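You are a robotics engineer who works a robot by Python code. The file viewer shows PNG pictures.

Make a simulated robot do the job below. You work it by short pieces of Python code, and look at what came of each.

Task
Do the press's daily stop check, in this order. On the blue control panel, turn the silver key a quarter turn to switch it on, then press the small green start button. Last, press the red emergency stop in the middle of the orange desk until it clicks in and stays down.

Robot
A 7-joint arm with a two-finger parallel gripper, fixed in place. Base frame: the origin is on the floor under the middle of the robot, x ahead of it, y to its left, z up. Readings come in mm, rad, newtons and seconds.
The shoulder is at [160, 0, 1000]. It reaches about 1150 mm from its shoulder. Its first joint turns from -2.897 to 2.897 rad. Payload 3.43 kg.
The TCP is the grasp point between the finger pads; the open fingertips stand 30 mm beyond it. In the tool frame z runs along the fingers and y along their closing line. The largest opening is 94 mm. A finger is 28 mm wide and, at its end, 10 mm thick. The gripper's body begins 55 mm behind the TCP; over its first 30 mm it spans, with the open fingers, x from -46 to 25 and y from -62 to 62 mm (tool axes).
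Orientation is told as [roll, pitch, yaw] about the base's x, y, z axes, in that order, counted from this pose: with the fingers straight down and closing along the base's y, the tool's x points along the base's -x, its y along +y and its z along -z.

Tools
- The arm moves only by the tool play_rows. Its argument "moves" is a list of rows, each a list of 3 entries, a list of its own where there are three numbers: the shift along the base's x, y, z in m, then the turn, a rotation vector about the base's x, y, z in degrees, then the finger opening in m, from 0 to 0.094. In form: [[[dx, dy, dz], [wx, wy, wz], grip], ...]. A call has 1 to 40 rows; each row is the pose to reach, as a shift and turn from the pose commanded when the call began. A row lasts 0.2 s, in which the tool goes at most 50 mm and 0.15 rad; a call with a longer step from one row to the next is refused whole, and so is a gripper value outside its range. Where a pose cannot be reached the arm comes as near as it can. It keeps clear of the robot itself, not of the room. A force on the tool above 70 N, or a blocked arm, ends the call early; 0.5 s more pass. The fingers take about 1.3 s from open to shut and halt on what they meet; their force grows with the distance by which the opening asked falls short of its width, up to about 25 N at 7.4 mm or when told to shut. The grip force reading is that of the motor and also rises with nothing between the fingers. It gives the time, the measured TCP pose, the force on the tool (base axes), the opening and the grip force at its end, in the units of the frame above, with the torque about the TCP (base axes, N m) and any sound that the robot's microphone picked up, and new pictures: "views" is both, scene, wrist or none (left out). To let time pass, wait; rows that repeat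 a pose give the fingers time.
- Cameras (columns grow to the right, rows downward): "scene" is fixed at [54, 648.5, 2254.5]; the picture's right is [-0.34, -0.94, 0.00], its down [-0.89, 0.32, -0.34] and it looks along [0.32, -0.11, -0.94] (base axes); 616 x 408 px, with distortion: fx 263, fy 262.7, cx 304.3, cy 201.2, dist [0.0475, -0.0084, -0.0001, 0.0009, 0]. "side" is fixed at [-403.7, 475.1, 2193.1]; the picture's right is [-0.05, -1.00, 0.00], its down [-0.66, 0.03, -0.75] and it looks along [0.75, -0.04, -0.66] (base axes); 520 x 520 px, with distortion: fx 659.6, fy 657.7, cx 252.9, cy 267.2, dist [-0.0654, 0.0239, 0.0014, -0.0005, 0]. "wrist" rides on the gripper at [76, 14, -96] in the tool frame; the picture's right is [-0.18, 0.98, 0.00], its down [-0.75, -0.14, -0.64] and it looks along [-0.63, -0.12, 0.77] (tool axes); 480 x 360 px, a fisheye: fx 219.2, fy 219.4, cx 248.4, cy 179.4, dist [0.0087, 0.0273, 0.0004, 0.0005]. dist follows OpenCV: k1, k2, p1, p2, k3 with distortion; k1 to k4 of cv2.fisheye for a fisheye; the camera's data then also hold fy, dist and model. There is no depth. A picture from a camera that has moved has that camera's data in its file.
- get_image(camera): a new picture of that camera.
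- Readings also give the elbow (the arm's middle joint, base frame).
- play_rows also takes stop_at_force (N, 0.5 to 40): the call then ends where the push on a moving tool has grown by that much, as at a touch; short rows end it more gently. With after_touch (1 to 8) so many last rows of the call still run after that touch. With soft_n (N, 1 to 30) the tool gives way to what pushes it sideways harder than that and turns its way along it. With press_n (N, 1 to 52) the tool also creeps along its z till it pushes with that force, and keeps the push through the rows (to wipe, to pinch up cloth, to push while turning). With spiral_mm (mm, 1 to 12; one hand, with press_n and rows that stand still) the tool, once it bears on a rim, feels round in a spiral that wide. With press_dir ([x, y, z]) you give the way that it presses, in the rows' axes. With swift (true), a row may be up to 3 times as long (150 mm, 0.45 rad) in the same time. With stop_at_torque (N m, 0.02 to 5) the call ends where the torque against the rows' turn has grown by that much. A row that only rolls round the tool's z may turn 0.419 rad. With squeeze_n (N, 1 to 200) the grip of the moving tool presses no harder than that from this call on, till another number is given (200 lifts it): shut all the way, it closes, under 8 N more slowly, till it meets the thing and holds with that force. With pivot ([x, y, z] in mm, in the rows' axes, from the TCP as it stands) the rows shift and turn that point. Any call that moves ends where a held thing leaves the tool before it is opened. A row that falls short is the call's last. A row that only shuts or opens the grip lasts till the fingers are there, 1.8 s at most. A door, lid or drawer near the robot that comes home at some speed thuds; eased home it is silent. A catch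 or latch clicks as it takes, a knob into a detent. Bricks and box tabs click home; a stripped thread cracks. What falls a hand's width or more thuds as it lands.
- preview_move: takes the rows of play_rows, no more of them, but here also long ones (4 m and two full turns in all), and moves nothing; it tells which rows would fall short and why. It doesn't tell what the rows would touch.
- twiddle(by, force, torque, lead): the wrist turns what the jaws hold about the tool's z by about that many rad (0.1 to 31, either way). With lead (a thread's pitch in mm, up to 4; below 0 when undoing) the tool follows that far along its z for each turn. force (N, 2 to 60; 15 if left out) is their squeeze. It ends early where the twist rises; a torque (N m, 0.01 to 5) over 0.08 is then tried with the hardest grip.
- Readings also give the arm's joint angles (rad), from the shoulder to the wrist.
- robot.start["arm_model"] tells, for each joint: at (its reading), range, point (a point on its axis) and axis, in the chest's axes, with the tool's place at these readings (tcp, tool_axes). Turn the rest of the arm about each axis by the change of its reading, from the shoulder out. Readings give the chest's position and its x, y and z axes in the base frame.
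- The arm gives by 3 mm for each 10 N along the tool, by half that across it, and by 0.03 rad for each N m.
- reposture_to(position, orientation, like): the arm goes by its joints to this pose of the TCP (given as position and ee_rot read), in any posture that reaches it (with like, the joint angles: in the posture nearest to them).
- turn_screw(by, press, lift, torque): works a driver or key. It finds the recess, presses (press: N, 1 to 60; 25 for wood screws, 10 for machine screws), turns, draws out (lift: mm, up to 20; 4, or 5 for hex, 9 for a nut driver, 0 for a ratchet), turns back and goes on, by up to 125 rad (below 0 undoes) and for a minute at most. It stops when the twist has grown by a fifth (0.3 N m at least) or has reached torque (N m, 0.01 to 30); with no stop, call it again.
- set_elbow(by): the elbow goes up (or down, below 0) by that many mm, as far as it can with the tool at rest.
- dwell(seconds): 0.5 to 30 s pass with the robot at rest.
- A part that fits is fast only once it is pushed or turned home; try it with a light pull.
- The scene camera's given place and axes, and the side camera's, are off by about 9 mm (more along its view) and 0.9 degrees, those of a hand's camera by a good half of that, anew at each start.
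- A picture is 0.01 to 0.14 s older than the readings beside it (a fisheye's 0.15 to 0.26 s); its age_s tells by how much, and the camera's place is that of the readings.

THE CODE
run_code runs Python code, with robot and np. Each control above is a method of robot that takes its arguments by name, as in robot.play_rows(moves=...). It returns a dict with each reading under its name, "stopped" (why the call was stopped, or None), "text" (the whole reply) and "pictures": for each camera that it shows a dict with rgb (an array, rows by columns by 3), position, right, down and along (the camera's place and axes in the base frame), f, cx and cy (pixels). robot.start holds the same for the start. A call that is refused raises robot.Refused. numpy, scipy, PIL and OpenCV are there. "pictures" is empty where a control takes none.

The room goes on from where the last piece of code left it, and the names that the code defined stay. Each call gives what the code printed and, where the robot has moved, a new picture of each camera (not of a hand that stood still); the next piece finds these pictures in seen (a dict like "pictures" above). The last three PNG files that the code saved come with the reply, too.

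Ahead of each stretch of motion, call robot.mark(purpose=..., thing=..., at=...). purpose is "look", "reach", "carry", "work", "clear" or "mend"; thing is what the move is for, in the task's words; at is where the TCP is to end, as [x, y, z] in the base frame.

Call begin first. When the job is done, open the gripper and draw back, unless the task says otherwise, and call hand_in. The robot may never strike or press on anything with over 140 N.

Request:
begin()

```text
The code runs in /workdir/runs/start0.
time_s: 0.0
position: [786.4, 82.7, 1284.3]
ee_rot: [0.0, 0.0, 0.002]
contact_force: [0.1, -0.1, -0.4]
ft_torque: [-0.01, 0.0, 0.0]
grip_width: 94.0
gripper_force: 0.0
joint angles: [-0.208, 0.3, -0.105, 1.304, 0.031, 1.539, 0.108]
elbow: [346.5, 32.8, 1461.7]
chest position: [161.1, 0.9, 998.3]
chest axes: [[1.0, 0.0, -0.0006], [0.0, 1.0, 0.0], [0.0006, 0.0, 1.0]]
at 0 s; pictures: scene, wrist, side
```

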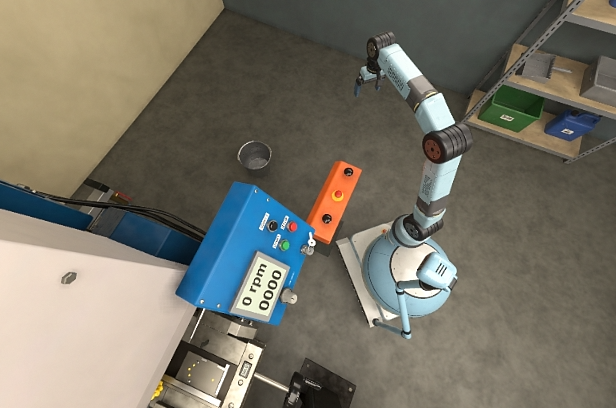

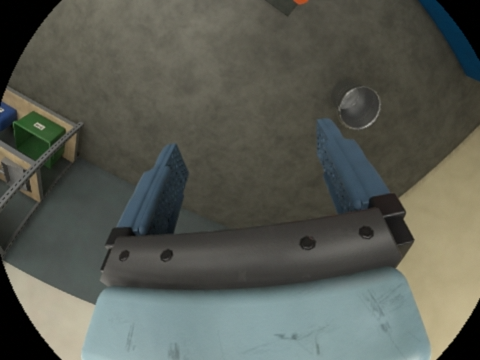

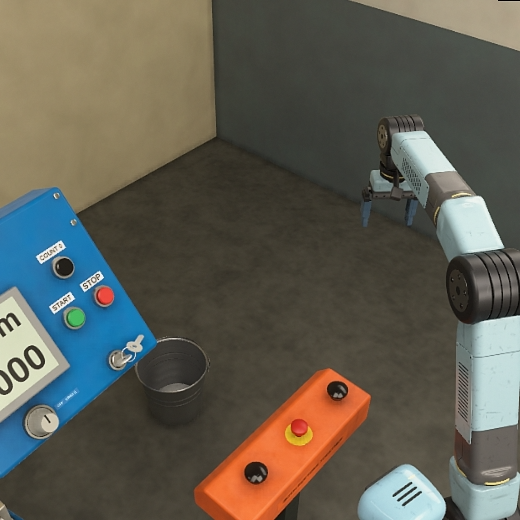

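```python
import cv2, json
from PIL import Image
S=robot.start
print(S.keys())
print(S['arm_model'])
for k,p in S['pictures'].items():
    print(k,{a:b for a,b in p.items() if a!='rgb'})
def crop(p,x0,y0,x1,y1,s,name):
    im=p['rgb'][y0:y1,x0:x1]
    im=cv2.resize(im,None,fx=s,fy=s,interpolation=cv2.INTER_CUBIC)
    Image.fromarray(im).save(name)
crop(S['pictures']['scene'],220,150,380,330,6,'a.png')
crop(S['pictures']['side'],0,170,180,470,4,'b.png')
crop(S['pictures']['side'],90,320,160,390,14,'c.png')
```

```text
dict_keys(['stopped', 'text', 'time_s', 'position', 'ee_rot', 'contact_force', 'ft_torque', 'grip_width', 'gripper_force', 'joint angles', 'elbow', 'chest position', 'chest axes', 'pictures', 'arm_model'])
{'at': [-0.20787, 0.30055, -0.10402, 1.30324, 0.03072, 1.53938, 0.10734], 'range': [[-2.86234, 2.86234], [-1.46608, 2.05949], [-2.56563, 2.56563], [0.03491, 2.56563], [-2.86234, 2.86234], [-2.00713, 2.00713], [-3.00197, 3.00197]], 'point': [[-0.5, 0.0, -158.4], [-0.6, 0.0, 1.6], [42.6, 9.1, 144.4], [184.1, 34.4, 464.9], [325.8, 51.0, 503.4], [624.3, 83.2, 494.2], [624.4, 83.2, 424.2]], 'axis': [[0.0006, 0.0, -1.0], [-0.2063, 0.9785, -0.0001], [0.289, 0.061, 0.9554], [-0.1081, 0.9937, -0.0308], [0.9938, 0.1071, -0.0307], [-0.1072, 0.9942, -0.0001], [0.0008, 0.0, -1.0]], 'slides': [False, False, False, False, False, False, False], 'tcp': [624.5, 83.2, 289.2], 'tool_axes': [[-1.0, 0.0, -0.0008], [0.0, 1.0, 0.0], [0.0008, 0.0, -1.0]]}
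scene {'position': array([  54. ,  648.5, 2254.5]), 'right': array([-0.3389, -0.9408,  0.    ]), 'down': array([-0.8864,  0.3194, -0.3351]), 'along': array([ 0.3152, -0.1136, -0.9422]), 'f': 263.0, 'cx': 304.3, 'cy': 201.2, 'fy': 262.7, 'dist': array([ 0.0475, -0.0084, -0.0001,  0.0009,  0.    ]), 'model': 'radial', 'age_s': 0.1}
wrist {'position': array([ 710.1,   96.4, 1381.5]), 'right': array([ 1.857e-01,  9.826e-01, -2.000e-04]), 'down': array([ 0.7545, -0.1424,  0.6407]), 'along': array([ 0.6295, -0.1191, -0.7678]), 'f': 219.2, 'cx': 248.4, 'cy': 179.4, 'fy': 219.4, 'dist': array([0.0087, 0.0273, 0.0004, 0.0005]), 'model': 'fisheye', 'age_s': 0.223}
side {'position': array([-403.7,  475.1, 2193.1]), 'right': array([-0.0518, -0.9987,  0.    ]), 'down': array([-0.6632,  0.0344, -0.7477]), 'along': array([ 0.7467, -0.0387, -0.6641]), 'f': 659.6, 'cx': 252.9, 'cy': 267.2, 'fy': 657.7, 'dist': array([-0.0654,  0.0239,  0.0014, -0.0005,  0.    ]), 'model': 'radial', 'age_s': 0.095}
at 0 s; pictures: a.png, b.png, c.png
```

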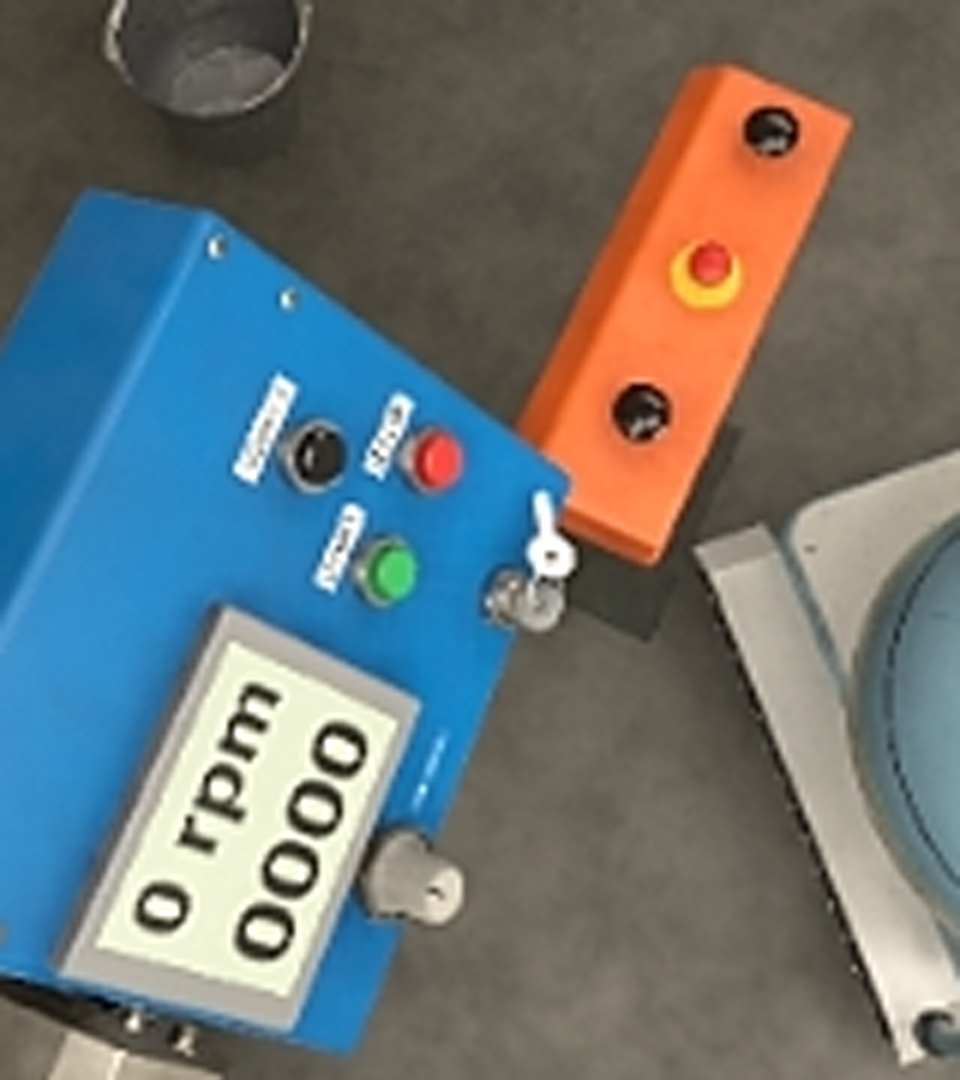

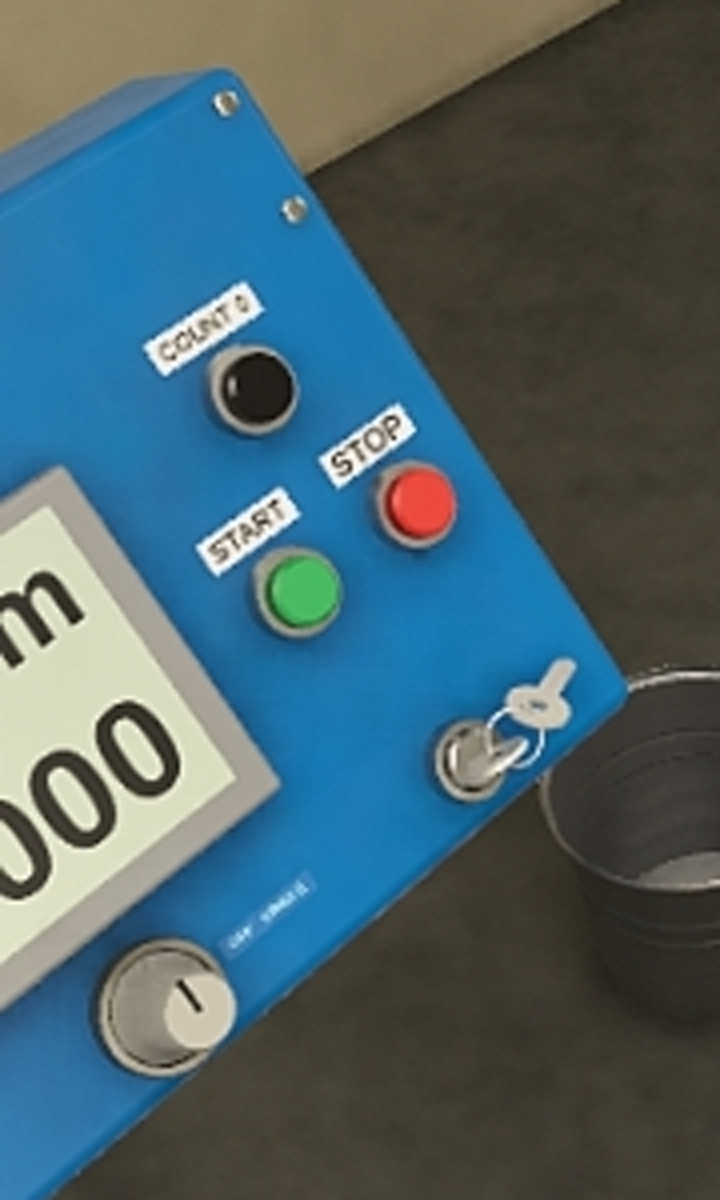

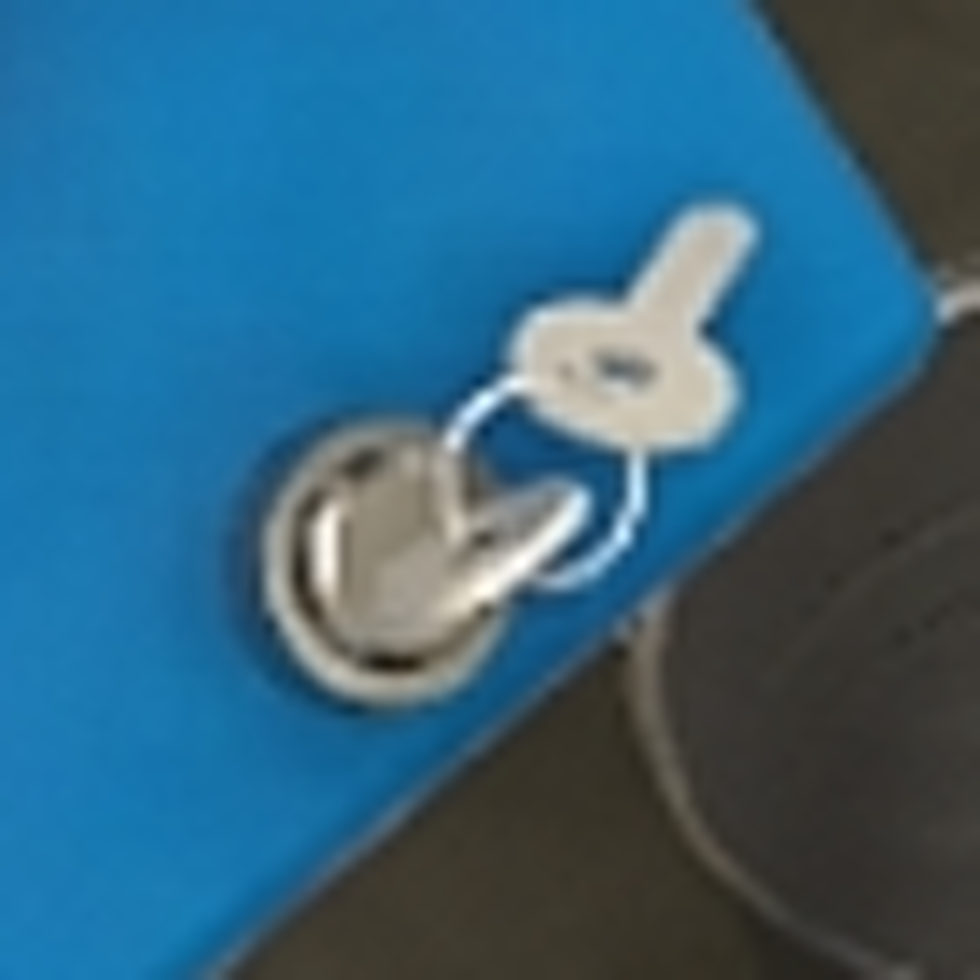

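```python
np.set_printoptions(precision=3,suppress=True)
from scipy.spatial.transform import Rotation as Ro
def camR(p): return np.array([p['right'],p['down'],p['along']]).T
def Kof(p): return np.array([[p['f'],0,p['cx']],[0,p['fy'],p['cy']],[0,0,1.]])
def ray(p,uv):
    pt=np.array(uv,float).reshape(1,1,2)
    if p['model']=='fisheye': x=cv2.fisheye.undistortPoints(pt,Kof(p),np.array(p['dist']))
    else: x=cv2.undistortPoints(pt,Kof(p),np.array(p['dist']))
    d=camR(p)@np.array([x[0,0,0],x[0,0,1],1]); return np.array(p['position'],float),d/np.linalg.norm(d)
def proj(p,X):
    X=np.atleast_2d(np.array(X,float)); c=(X-p['position'])@camR(p)
    if p['model']=='fisheye': u,_=cv2.fisheye.projectPoints(c.reshape(-1,1,3),np.zeros(3),np.zeros(3),Kof(p),np.array(p['dist']))
    else: u,_=cv2.projectPoints(c.reshape(-1,1,3),np.zeros(3),np.zeros(3),Kof(p),np.array(p['dist']))
    return u.reshape(-1,2)
def tri(rays):
    A=np.zeros((3,3));b=np.zeros(3)
    for o,d in rays:
        M=np.eye(3)-np.outer(d,d);A+=M;b+=M@o
    X=np.linalg.solve(A,b)
    return X,[np.linalg.norm(np.cross(X-o,d)) for o,d in rays]
def un(X,x0,y0,s): return (x0+(X[0]+.5)/s-.5,y0+(X[1]+.5)/s-.5)
sc=S['pictures']['scene'];sd=S['pictures']['side']
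pts={'screw1':((216,246),(226,103)),'screw2':((290,298),(294,209)),'black':((322,455),(258,387)),'red':((438,460),(421,503)),'green':((393,570),(303,591)),
'keybase':((508,600),(472,760)),'knob':((440,892),(200,1011)),'d1':((224,605),(63,465)),'d2':((420,703),(281,785)),'di1':((236,639),(50,505)),'di2':((398,718),(237,779)),'corner':((572,480),(628,690)),'cornertop':((208,210),(230,70)),'key2hole':((553,555),(538,705)),'key2tip':((543,492),(570,660)),'bow':((538,604),(503,757))}
P={};obs={}
for k,(a,b) in pts.items():
    obs[k]=(un(a,220,150,6),un(b,0,170,4))
obs['estop']=(un((711,260),220,150,6),(299,426));obs['b1']=(un((771,130),220,150,6),(337,390));obs['b2']=(un((641,410),220,150,6),(256,472))
for k,(a,b) in obs.items():
    X,e=tri([ray(sc,a),ray(sd,b)]);P[k]=X;print(k,X,np.round(e,1))
A=np.array([P[k] for k in ['screw1','screw2','keybase','d1','d2','corner','cornertop']]);c=A.mean(0)
u,s,vt=np.linalg.svd(A-c);n=vt[2]*np.sign(vt[2][2]);print(n,(A-c)@n)
for k in P: print(k,(P[k]-c)@n)
crop(sd,180,350,390,520,5,'a.png')
crop(sc,292,225,327,262,26,'b.png')
crop(sc,0,0,616,408,2,'c.png')
```

```text
screw1 [ 293.714  682.773 1709.863] [6.9 6.9]
screw2 [ 276.441  663.695 1679.929] [7.1 7.1]
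black [ 220.393  671.349 1653.114] [6.8 6.8]
red [ 214.939  627.262 1606.236] [6.7 6.7]
green [ 177.531  659.664 1605.486] [6.6 6.6]
keybase [ 159.804  615.019 1542.958] [5.6 5.6]
knob [  55.04   681.93  1557.244] [4.8 4.8]
d1 [ 175.972  721.312 1662.726] [5.4 5.4]
d2 [ 127.507  666.007 1571.615] [5.7 5.7]
di1 [ 162.644  721.953 1659.546] [6.4 6.4]
di2 [ 123.823  676.787 1579.59 ] [6.1 6.1]
corner [ 204.605  567.913 1525.421] [7.1 7.1]
cornertop [ 306.109  682.008 1714.415] [7.8 7.8]
key2hole [ 168.765  591.551 1559.074] [6.8 6.8]
key2tip [ 199.374  584.802 1546.881] [7. 7.]
bow [ 152.335  603.419 1552.423] [5.4 5.4]
estop [474.384 313.266 929.549] [12.7 12.7]
b1 [577.557 210.336 922.936] [12.9 12.9]
b2 [370.448 418.613 912.142] [10.8 10.8]
[-0.45  -0.64   0.622] [ 0.519  1.88   0.329 -0.449  0.077 -0.615 -1.742]
screw1 0.5186703851308562
screw2 1.88044293895143
black 5.53952957097247
red 7.039480119165718
green 2.684247002641608
keybase 0.3294016589863941
knob 13.584323513423003
d1 -0.44858599206117833
d2 0.07708202802452674
di1 3.1660816359089305
di2 -0.199551684675523
corner -0.6148211756071967
cornertop -1.7421898434238954
key2hole 21.345108508452974
key2tip 4.287102799816609
bow 17.00964400386537
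estop -330.0086596982429
b1 -314.71529047750715
b2 -361.4536532833561
at 0 s; pictures: a.png, b.png, c.png
```

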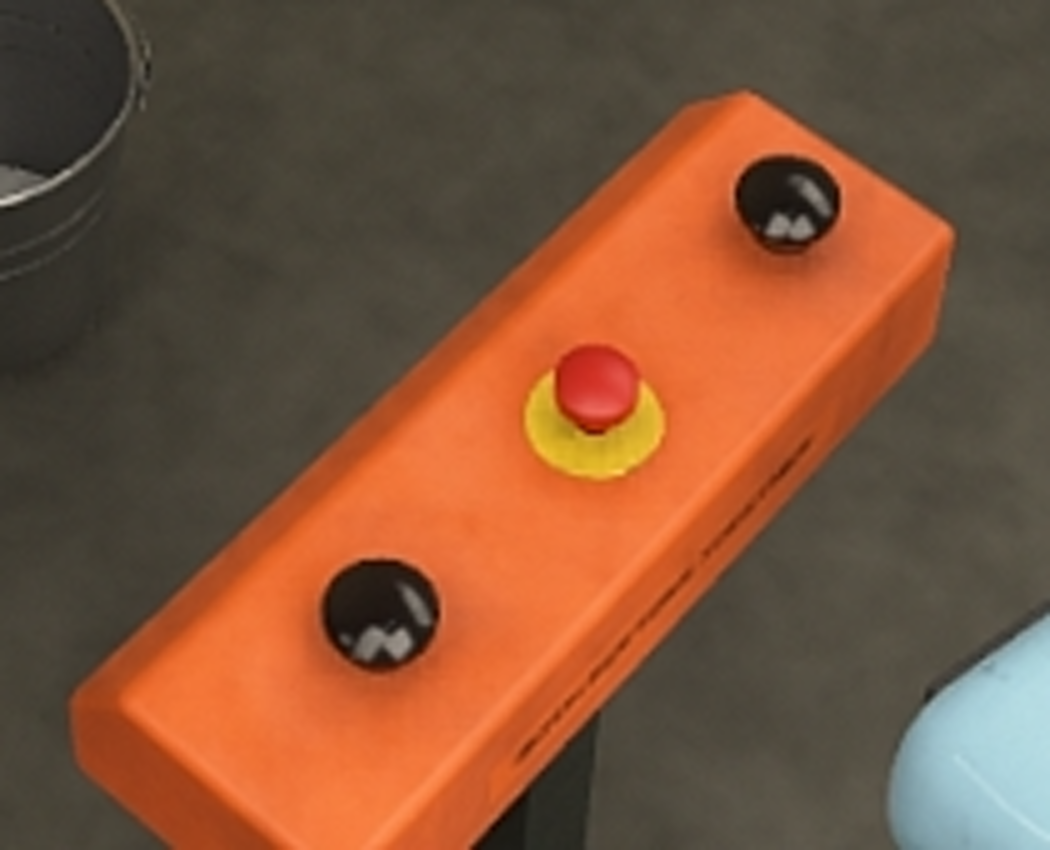

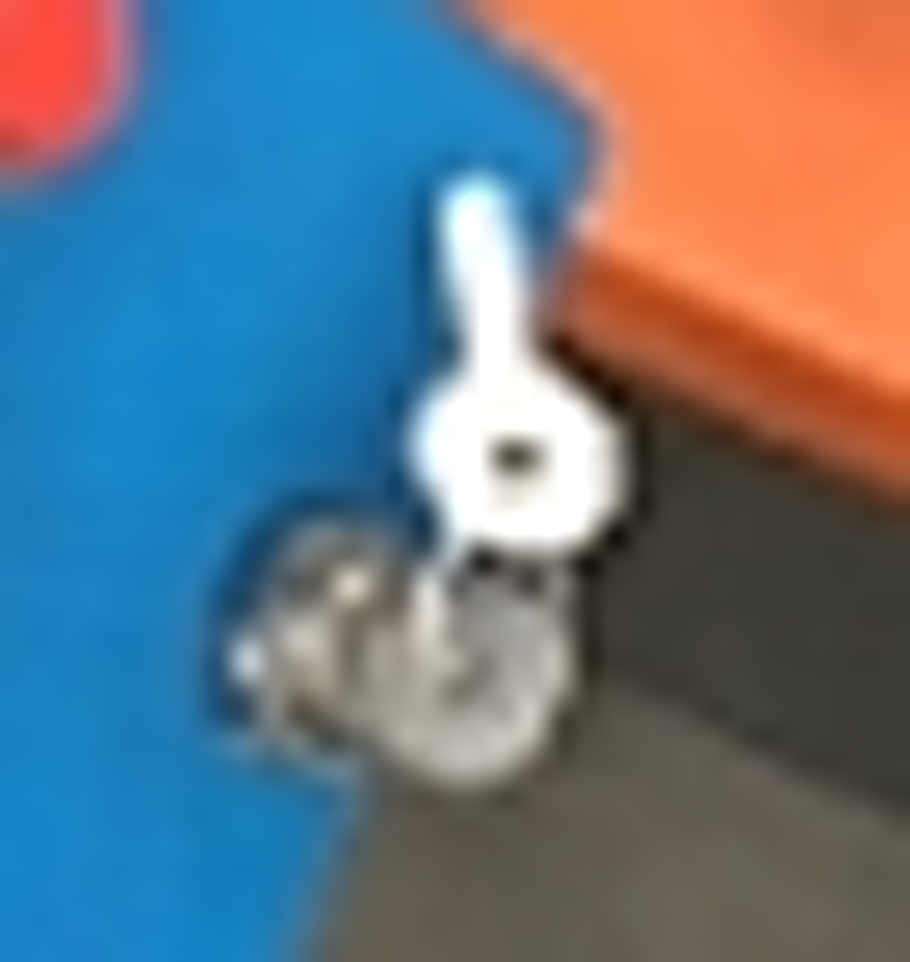

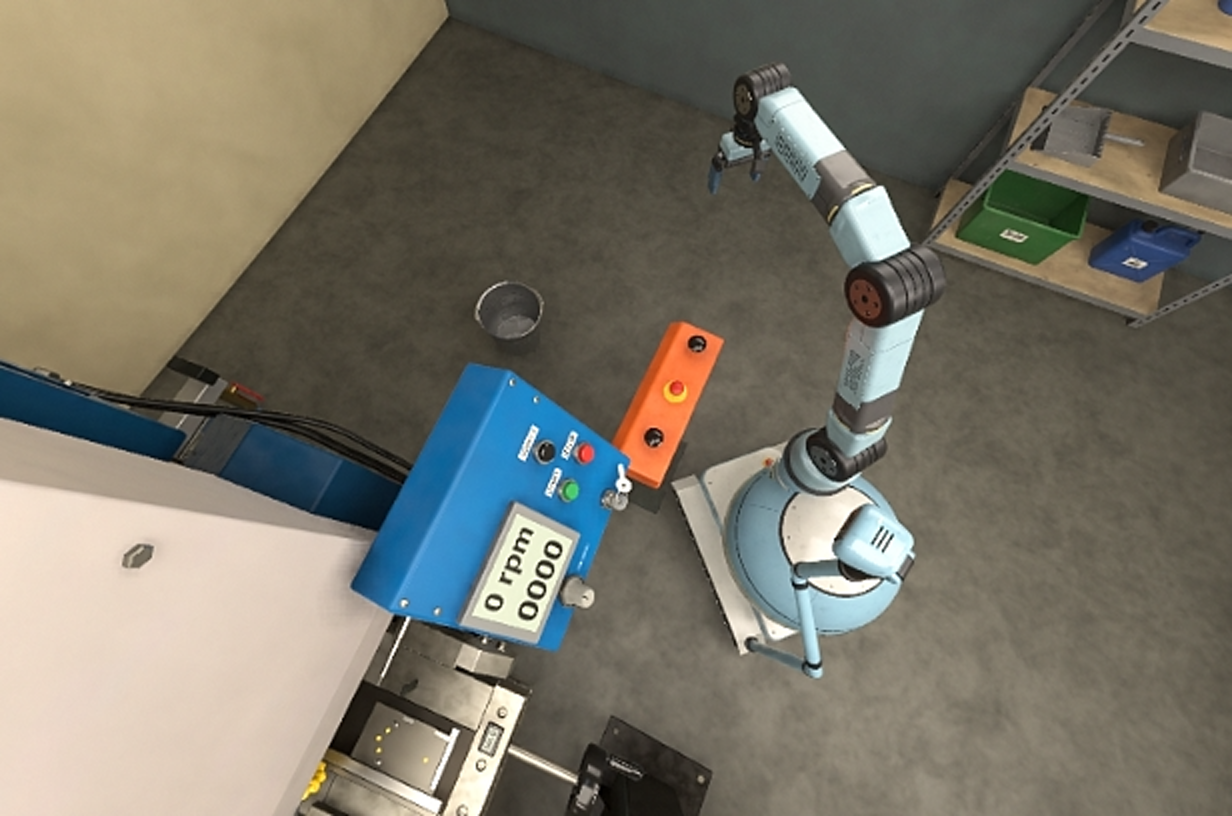

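```python
def lineN(p,a,b):
    n=np.cross(ray(p,a)[1],ray(p,b)[1]);return n/np.linalg.norm(n)
U=lambda X:un(X,220,150,6); V=lambda X:un(X,0,170,4)
hl=[(sc,U((208,215)),U((0,640))),(sc,U((224,605)),U((55,975))),(sc,U((420,703)),U((290,1035))),(sc,U((236,639)),U((93,947))),(sc,U((398,718)),U((286,997))),(sc,U((572,484)),U((355,1048))),
(sd,V((628,703)),V((50,1200))),(sd,V((281,785)),V((0,1010))),(sd,V((237,779)),V((0,965)))]
for p,a,b in hl:
    n=lineN(p,a,b);d=np.cross(n,[0,0,1]);d/=np.linalg.norm(d);d*=np.sign(d[0]);print(d,np.degrees(np.arctan2(d[1],d[0])))
vl=[(sc,U((224,605)),U((420,703))),(sc,U((55,975)),U((290,1035))),(sc,U((236,639)),U((398,718))),(sc,U((93,947)),U((286,997))),(sc,U((215,210)),U((572,475))),(sd,V((236,72)),V((628,685))),(sd,V((63,465)),V((281,785))),(sd,V((50,505)),V((237,779)))]
N=np.array([lineN(*l) for l in vl]);d=np.linalg.svd(N)[2][2];d*=np.sign(d[2]);print(d,N@d,np.degrees(np.arcsin(d[2])),np.degrees(np.arctan2(d[1],d[0])))
tips=np.array([[786.4,82.7+52,1254.3],[786.4,82.7-52,1254.3]])
print(proj(sc,tips),proj(sd,tips))
crop(sd,350,160,430,240,10,'a.png');crop(sc,345,55,395,105,16,'b.png')
```

```text
[ 0.757 -0.654  0.   ] -40.81943379193343
[ 0.75  -0.661  0.   ] -41.396876819174445
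[ 0.756 -0.654  0.   ] -40.848224519796126
[ 0.742 -0.67   0.   ] -42.09221780635087
[ 0.753 -0.658  0.   ] -41.16940406953674
[ 0.752 -0.659  0.   ] -41.24230526893423
[ 0.762 -0.648  0.   ] -40.39159702973532
[ 0.762 -0.648  0.   ] -40.37424571455593
[ 0.759 -0.651  0.   ] -40.58322184973329
[0.4   0.463 0.791] [-0.001  0.005  0.002 -0.007  0.002 -0.003 -0.     0.002] 52.29301626553091 49.13103110344945
[[355.016  98.289]
 [375.605  91.914]] [[372.907 224.646]
 [416.937 223.336]]
at 0 s; pictures: a.png, b.png
```

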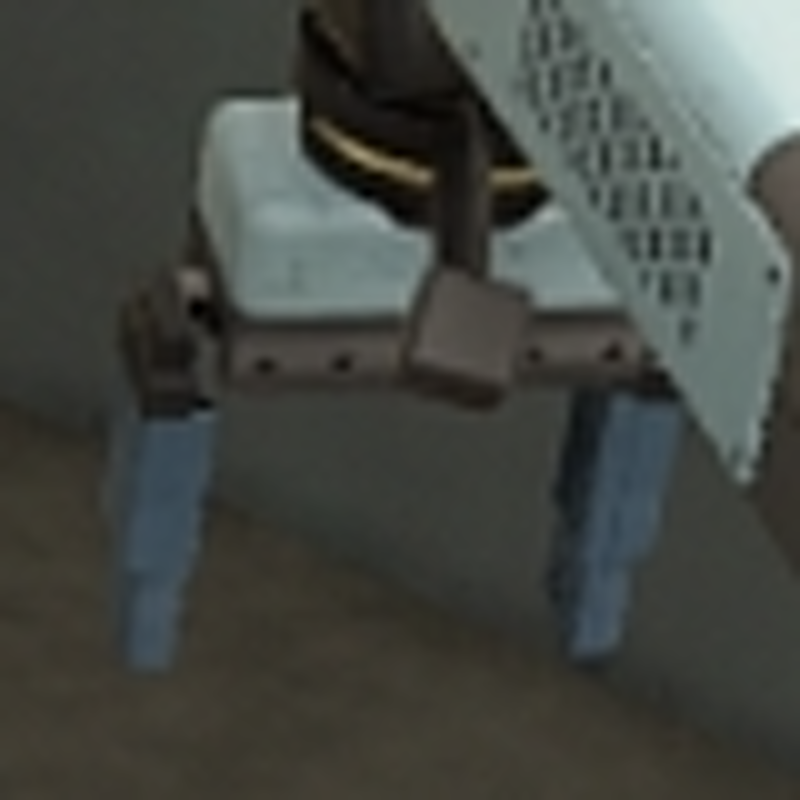

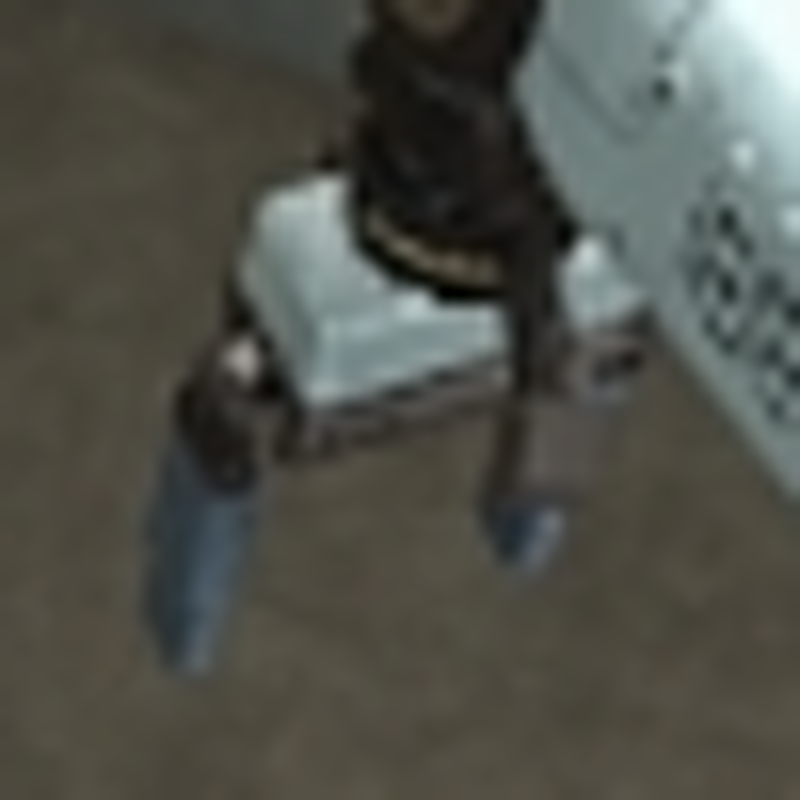

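```python
from scipy.optimize import least_squares
from scipy.spatial.transform import Slerp
R0=np.diag([-1.,1,-1])
def Rof(r): return Ro.from_euler('xyz',r['ee_rot']).as_matrix()@R0
def eul(R): return Ro.from_matrix(R@R0.T).as_euler('xyz')
def pframe(yaw,el):
    a,e=np.radians([yaw,el]);h=np.array([np.cos(a),np.sin(a),0]);u=np.array([-np.sin(a)*np.cos(e),np.cos(a)*np.cos(e),np.sin(e)]);return h,u,np.cross(h,u)
h,u,n=pframe(-40.9,52.3)
AM=S['arm_model'];CP=np.array(S['chest position']);CA=np.array(S['chest axes']).T
def fk(q):
    R=np.eye(3);t=np.zeros(3);ps=[]
    for i in range(7):
        p=np.array(AM['point'][i]);a=np.array(AM['axis'][i]);a=a/np.linalg.norm(a)
        ps.append(CP+CA@(R@p+t))
        Ri=Ro.from_rotvec(a*(q[i]-AM['at'][i])).as_matrix()
        t=R@(p-Ri@p)+t;R=R@Ri
    return CP+CA@(R@np.array(AM['tcp'])+t),CA@R@np.array(AM['tool_axes']).T,np.array(ps)
lim=np.array(AM['range'])
def ik(p,R,q0):
    def f(q):
        a,b,_=fk(q);return np.r_[(a-p),300*Ro.from_matrix(b@R.T).as_rotvec(),2*(q-q0)]
    s=least_squares(f,np.clip(q0,lim[:,0]+1e-3,lim[:,1]-1e-3),bounds=(lim[:,0],lim[:,1]));return s.x,np.linalg.norm(s.fun[:6])
# correct the fixed cameras with the fingertips + common points
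def adj(p,x):
    q=dict(p);R=Ro.from_rotvec(x[3:]).as_matrix();q['position']=p['position']+x[:3]
    for k in('right','down','along'):q[k]=R@p[k]
    return q
known=[(tips[0],(356.3,96.5),(364.6,226.2)),(tips[1],(377,90.3),(409,225.0))]
def f(x):
    a,b=adj(sc,x[:6]),adj(sd,x[6:]);r=[x[:3]/6,x[6:9]/6,x[3:6]/.009,x[9:]/.009]
    for X,ua,ub in known: r+=[(proj(a,X)[0]-ua)/.7,(proj(b,X)[0]-ub)/.7]
    for k,(ua,ub) in obs.items():
        X,_=tri([ray(a,ua),ray(b,ub)]);r+=[(proj(a,X)[0]-ua)/.5,(proj(b,X)[0]-ub)/.7]
    return np.concatenate(r)
s=least_squares(f,np.zeros(12),x_scale=[1,1,1,.001,.001,.001]*2,diff_step=None);print(s.x)
sc2,sd2=adj(sc,s.x[:6]),adj(sd,s.x[6:])
for k,(a,b) in obs.items():
    X,e=tri([ray(sc2,a),ray(sd2,b)]);P[k]=X;print(k,X,np.round(e,1))
cmd_p=np.array(S['position']);cmd_R=Rof(S);cmd_g=.094
def bez(cps,t):
    c=np.array(cps,float)
    while len(c)>1:c=c[:-1]*(1-t)+c[1:]*t
    return c[0]
def ease(N,a=.25):
    t=(np.arange(N)+.5)/N;v=np.minimum(1,np.minimum(t,1-t)/a);v=np.sin(v*np.pi/2);return np.cumsum(v)/v.sum()
def path(cps,R1,g1,N,rend=1.0):
    cps=[cmd_p]+list(cps);ts=np.linspace(0,1,400);B=np.array([bez(cps,t) for t in ts]);L=np.r_[0,np.cumsum(np.linalg.norm(np.diff(B,axis=0),axis=1))]
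    rv=Ro.from_matrix(R1@cmd_R.T).as_rotvec();out=[]
    for e in ease(N):
        t=np.interp(e*L[-1],L,ts) if L[-1]>0 else e
        out.append((bez(cps,t),Ro.from_rotvec(rv*min(1,e/rend)).as_matrix()@cmd_R,cmd_g+(g1-cmd_g)*min(1,e/rend)))
    return out
def rows(ps): return [[((p-cmd_p)/1000).tolist(),Ro.from_matrix(R@cmd_R.T).as_rotvec(degrees=True).tolist(),float(g)] for p,R,g in ps]
K=P['keybase']
for name,R1 in (('cam left',np.array([-h,u,-n]).T),('cam right',np.array([h,-u,-n]).T)):
    ps=path([[500,250,1560],K+230*n+30*h,K+130*n],R1,.04,30,.95)
    print(name,np.degrees(Ro.from_matrix(R1@cmd_R.T).magnitude()))
    q=np.array(S['joint angles'])
    for i,(p,R,g) in enumerate(ps):
        q,e=ik(p,R,q)
        if i%5==4:print(p,q,round(e,1),fk(q)[2][3])
    for ang in (0,90,-90):
        q2,e=ik(K+45*n,R1@Ro.from_rotvec([0,0,np.radians(ang)]).as_matrix(),q+np.r_[np.zeros(6),np.radians(ang)]);print(ang,q2,e)
    print(robot.preview_move(moves=rows(ps))['text'])
```

```text
[-1.149 -1.415 -2.963  0.002  0.005  0.008 -0.218 -0.239  2.006 -0.004
 -0.002 -0.011]
screw1 [ 288.292  677.269 1715.853] [0.2 0.2]
screw2 [ 271.636  658.52  1685.684] [0.1 0.1]
black [ 216.02   666.099 1659.561] [0.3 0.3]
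red [ 211.208  622.585 1611.963] [0. 0.]
green [ 173.731  654.601 1612.227] [0.3 0.3]
keybase [ 156.496  610.463 1549.338] [0.7 0.7]
knob [  52.313  676.596 1565.487] [0.4 0.4]
d1 [ 171.373  715.144 1670.653] [0.6 0.6]
d2 [ 124.081  660.853 1579.121] [0.2 0.2]
di1 [ 158.332  715.842 1667.369] [0.5 0.5]
di2 [ 120.384  671.488 1587.229] [0.3 0.3]
corner [ 201.601  563.706 1530.238] [0.2 0.2]
cornertop [ 300.689  676.536 1720.144] [0.5 0.5]
key2hole [ 165.804  587.267 1564.396] [0.5 0.5]
key2tip [ 196.237  580.504 1552.011] [0.2 0.2]
bow [ 149.245  599.019 1558.414] [0.8 0.8]
estop [474.593 307.004 925.145] [1.1 1.1]
b1 [581.797 201.652 911.581] [0.3 0.3]
b2 [367.313 413.733 915.549] [0.1 0.1]
cam left 65.55960879818497
[ 724.023  118.413 1340.197] [-0.247  0.168 -0.085  1.364  0.095  1.56   0.231] 0.0 [ 282.823   27.937 1483.895]
[ 586.986  193.779 1441.193] [-0.335 -0.081  0.002  1.433  0.201  1.579  0.567] 0.0 [ 162.686    1.715 1499.839]
[ 437.938  274.549 1527.681] [-0.388 -0.273  0.192  1.423  0.258  1.541  0.991] 0.0 [  70.337  -27.201 1490.843]
[ 283.638  361.502 1597.278] [-0.335 -0.376  0.513  1.305  0.23   1.475  1.453] 0.0 [  13.448  -28.14  1476.844]
[ 133.782  461.986 1641.581] [-0.009 -0.444  0.998  1.058  0.177  1.454  1.866] 0.0 [ -32.769   35.103 1459.705]
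[  89.15   532.717 1628.836] [ 0.247 -0.506  1.224  0.945  0.23   1.442  1.966] 0.0 [ -51.52    95.838 1442.593]
0 [ 0.314 -0.52   1.286  1.083  0.253  1.278  1.941] 0.00461919512533001
90 [ 0.94  -1.058  0.394  1.124  1.564  1.88   3.002] 11.320315673045036
-90 [ 0.314 -0.52   1.286  1.083  0.253  1.278  0.37 ] 0.004616378958186825
every row is in reach
cam right 143.34255383737704
[ 724.023  118.413 1340.197] [-0.269  0.144 -0.052  1.395 -0.045  1.496 -0.011] 0.0 [ 270.663   28.909 1486.752]
[ 586.986  193.779 1441.193] [-0.402 -0.124  0.081  1.485 -0.156  1.466 -0.225] 0.0 [ 141.498   -3.473 1499.464]
[ 437.938  274.549 1527.681] [-0.556 -0.287  0.255  1.451 -0.23   1.477 -0.42 ] 0.0 [  68.557  -43.508 1489.306]
[ 283.638  361.502 1597.278] [-0.696 -0.299  0.512  1.3   -0.329  1.505 -0.584] 0.0 [  61.622  -54.385 1486.84 ]
[ 133.782  461.986 1641.581] [-0.816 -0.08   0.997  1.049 -0.668  1.589 -0.67 ] 0.0 [ 122.743   13.21  1498.263]
[  89.15   532.717 1628.836] [-1.125  0.163  1.111  0.945 -1.042  1.698 -0.599] 0.0 [ 168.772  107.044 1488.375]
0 [-0.985  0.162  1.088  1.083 -0.964  1.515 -0.576] 0.01362617134727793
90 [-0.985  0.162  1.088  1.083 -0.964  1.515  0.994] 0.013626958390851752
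-90 [-0.985  0.162  1.088  1.083 -0.964  1.515 -2.147] 0.013632213359413604
every row is in reach
at 0 s; pictures: scene, wrist, side
```

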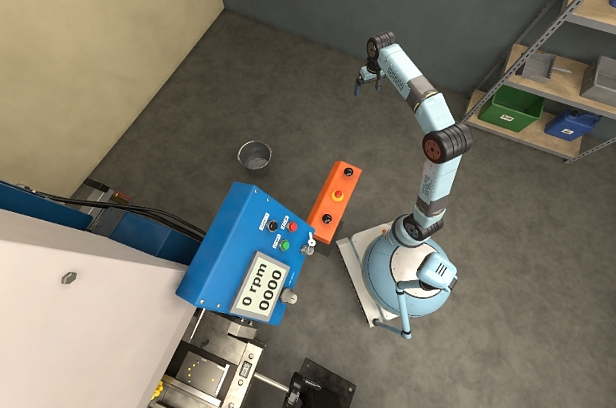

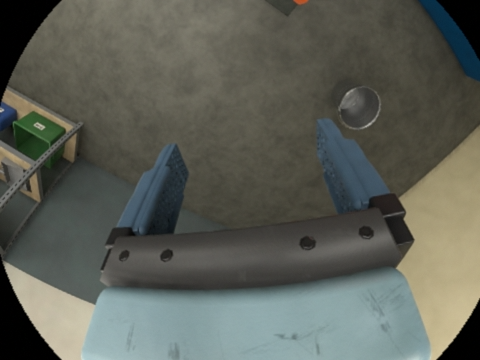

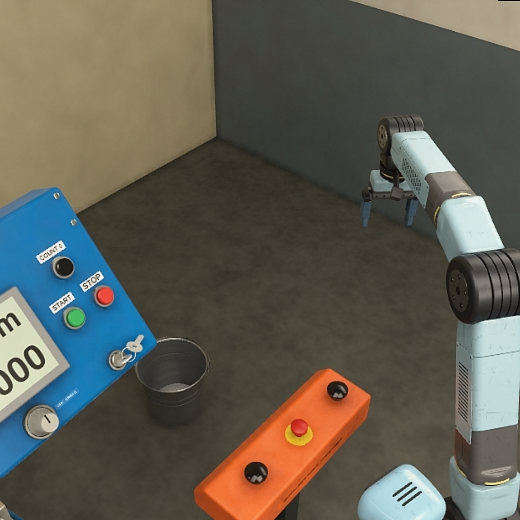

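```python
def go(ps,**kw):
    global cmd_p,cmd_R,cmd_g
    r=robot.play_rows(moves=rows(ps),**kw)
    if r['stopped']: cmd_p=np.array(r['position']);cmd_R=Rof(r);cmd_g=ps[-1][2]
    else: cmd_p,cmd_R,cmd_g=np.array(ps[-1][0]),ps[-1][1],ps[-1][2]
    print(r['text']);return r
R1=np.array([h,-u,-n]).T
robot.mark(purpose='reach',thing='silver key',at=(K+45*n).tolist())
r1=go(path([[500,250,1560],K+230*n+30*h,K+130*n],R1,.04,26,.97),views='both')
print(cmd_p,eul(cmd_R))
```

```text
time_s: 6.3
position: [87.7, 531.7, 1631.5]
ee_rot: [-0.911, -0.004, 2.427]
contact_force: [-0.9, -0.3, -1.4]
ft_torque: [0.0, 0.03, -0.01]
grip_width: 40.9
gripper_force: 0.0
joint angles: [-1.098, 0.194, 1.206, 0.923, -1.103, 1.735, -0.59]
elbow: [180.2, 118.3, 1486.5]
joints allow a turn about the tool's z of: [3.491, -2.443]
chest position: [160.7, 1.0, 998.4]
chest axes: [[1.0, 0.0, -0.0002], [0.0, 1.0, -0.0001], [0.0002, 0.0001, 1.0]]
[  89.15   532.717 1628.836] [-0.913  0.     2.428]
at 6 s; pictures: scene, wrist, side
```

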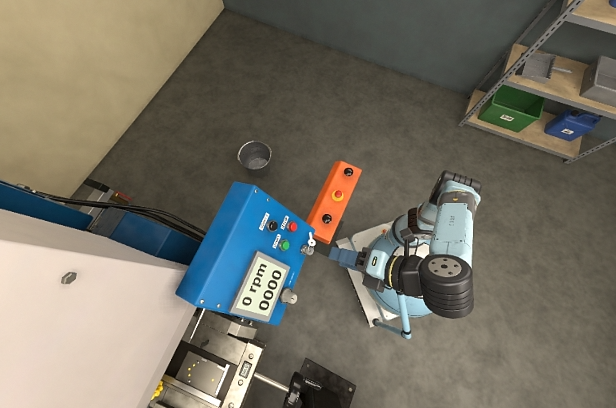

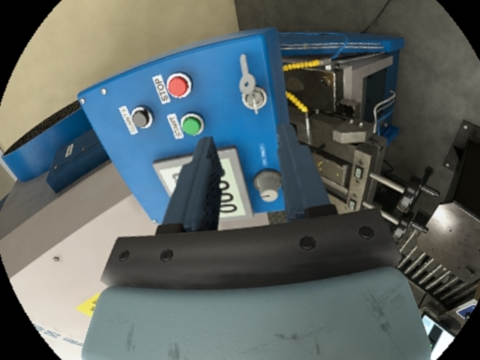

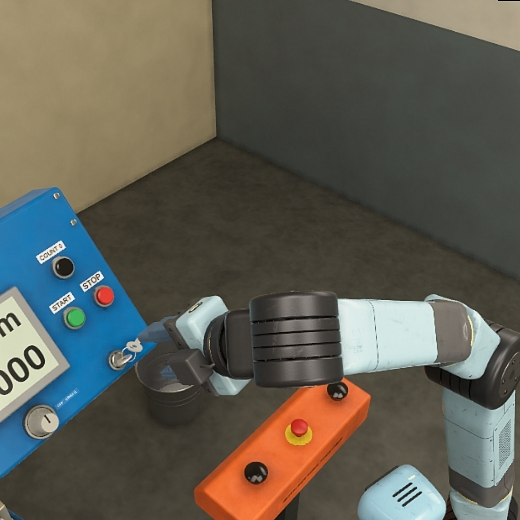

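```python
V1=dict(seen)
w=V1['wrist'];print({a:b for a,b in w.items() if a!='rgb'})
crop(w,70,20,310,230,5,'a.png')
crop(w,190,45,310,165,9,'b.png')
crop(V1['scene'],290,215,400,295,10,'c.png')
for k in P: print(k,proj(w,P[k]))
Rm=Rof(r1);pm=np.array(r1['position'])
print((w['position']-pm)@Rm)
for y in (-20.45,20.45): print(proj(w,[pm+Rm@[x,y,30] for x in(-14,0,14)]),proj(sc2,pm+Rm@[0,y*1.25,30]),proj(sd2,pm+Rm@[0,y*1.25,30]))
```

```text
{'position': array([  89.8,  418.2, 1679.2]), 'right': array([-0.537, -0.332, -0.776]), 'down': array([-0.843,  0.172,  0.51 ]), 'along': array([-0.035,  0.928, -0.372]), 'f': 219.2, 'cx': 248.4, 'cy': 179.4, 'fy': 219.4, 'dist': array([0.009, 0.027, 0.   , 0.001]), 'model': 'fisheye', 'age_s': 0.251}
screw1 [[78.874 99.43 ]]
screw2 [[99.004 90.283]]
black [[135.563 117.549]]
red [[172.549  84.042]]
green [[186.461 123.703]]
keybase [[249.509  96.077]]
knob [[265.857 193.37 ]]
d1 [[148.049 163.069]]
d2 [[230.731 147.614]]
di1 [[154.742 170.04 ]]
di2 [[224.809 155.771]]
corner [[255.77   32.973]]
cornertop [[73.341 93.933]]
key2hole [[240.277  81.867]]
key2tip [[236.054  51.915]]
bow [[250.229  99.081]]
estop [[ 416.731 -115.771]]
b1 [[ 414.976 -169.138]]
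b2 [[417.81  -58.302]]
[ 75.773  13.779 -96.076]
[[224.811 166.999]
 [219.778 150.963]
 [214.329 133.328]] [[330.548 254.302]] [[146.906 338.749]]
[[281.387 158.444]
 [279.328 141.465]
 [276.899 122.747]] [[341.072 261.479]] [[169.804 374.377]]
at 6 s; pictures: a.png, b.png, c.png
```

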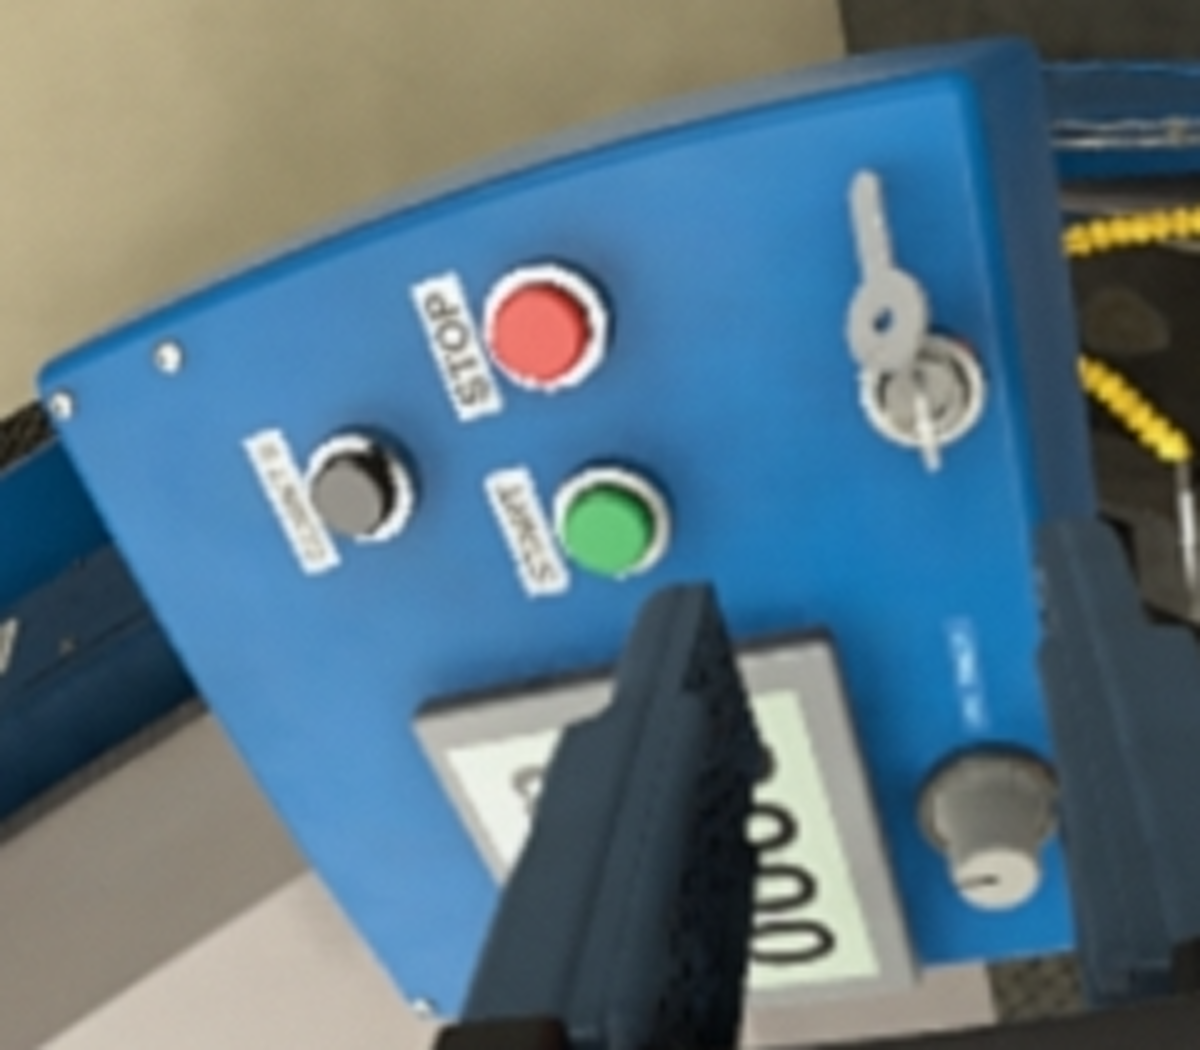

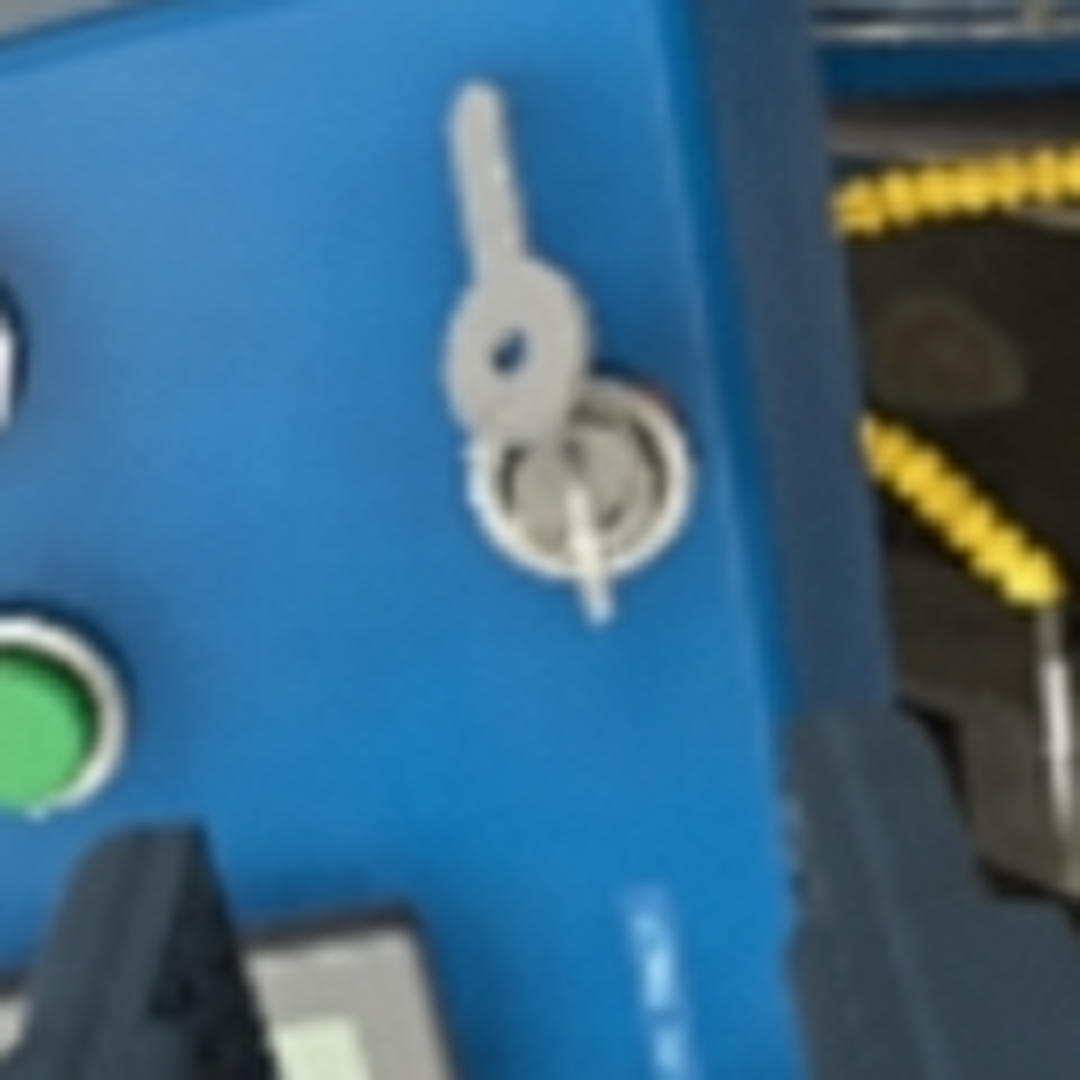

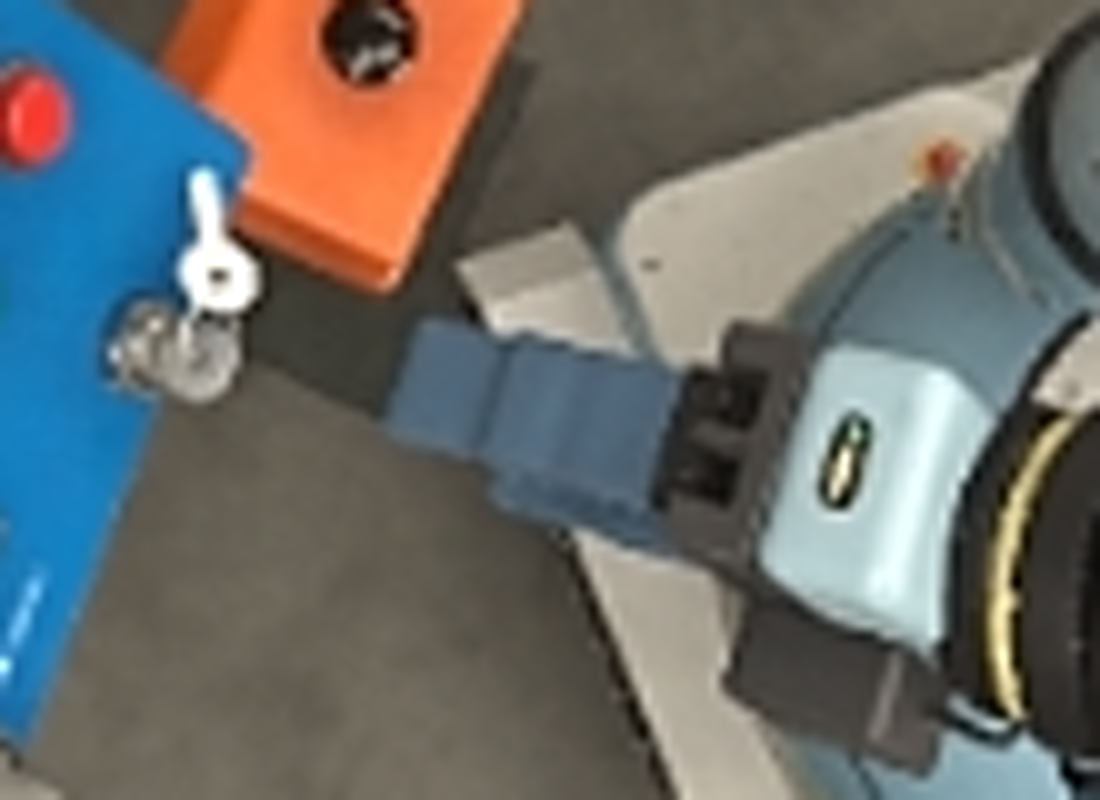

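```python
def cr(p,x0,y0,x1,y1,s,gam=1):
    im=cv2.resize(p['rgb'][y0:y1,x0:x1],None,fx=s,fy=s,interpolation=cv2.INTER_CUBIC)
    return (255*(im/255.)**gam).astype(np.uint8)
w0=S['pictures']['wrist']
Image.fromarray(np.vstack([cr(w0,150,105,350,185,7,.7),cr(w,150,105,350,185,7,.6)])).save('a.png')
Image.fromarray(cr(V1['side'],100,300,200,400,10,.7)).save('b.png')
p0=np.array(S['position']);Rs=Rof(S)
for y in (-47,47): print(proj(w0,[p0+Rs@[x,y,30] for x in(-14,0,14)]))
```

```text
[[191.681 173.226]
 [185.25  158.233]
 [178.432 141.844]]
[[317.879 153.868]
 [317.733 136.87 ]
 [317.274 118.202]]
at 6 s; pictures: a.png, b.png
```

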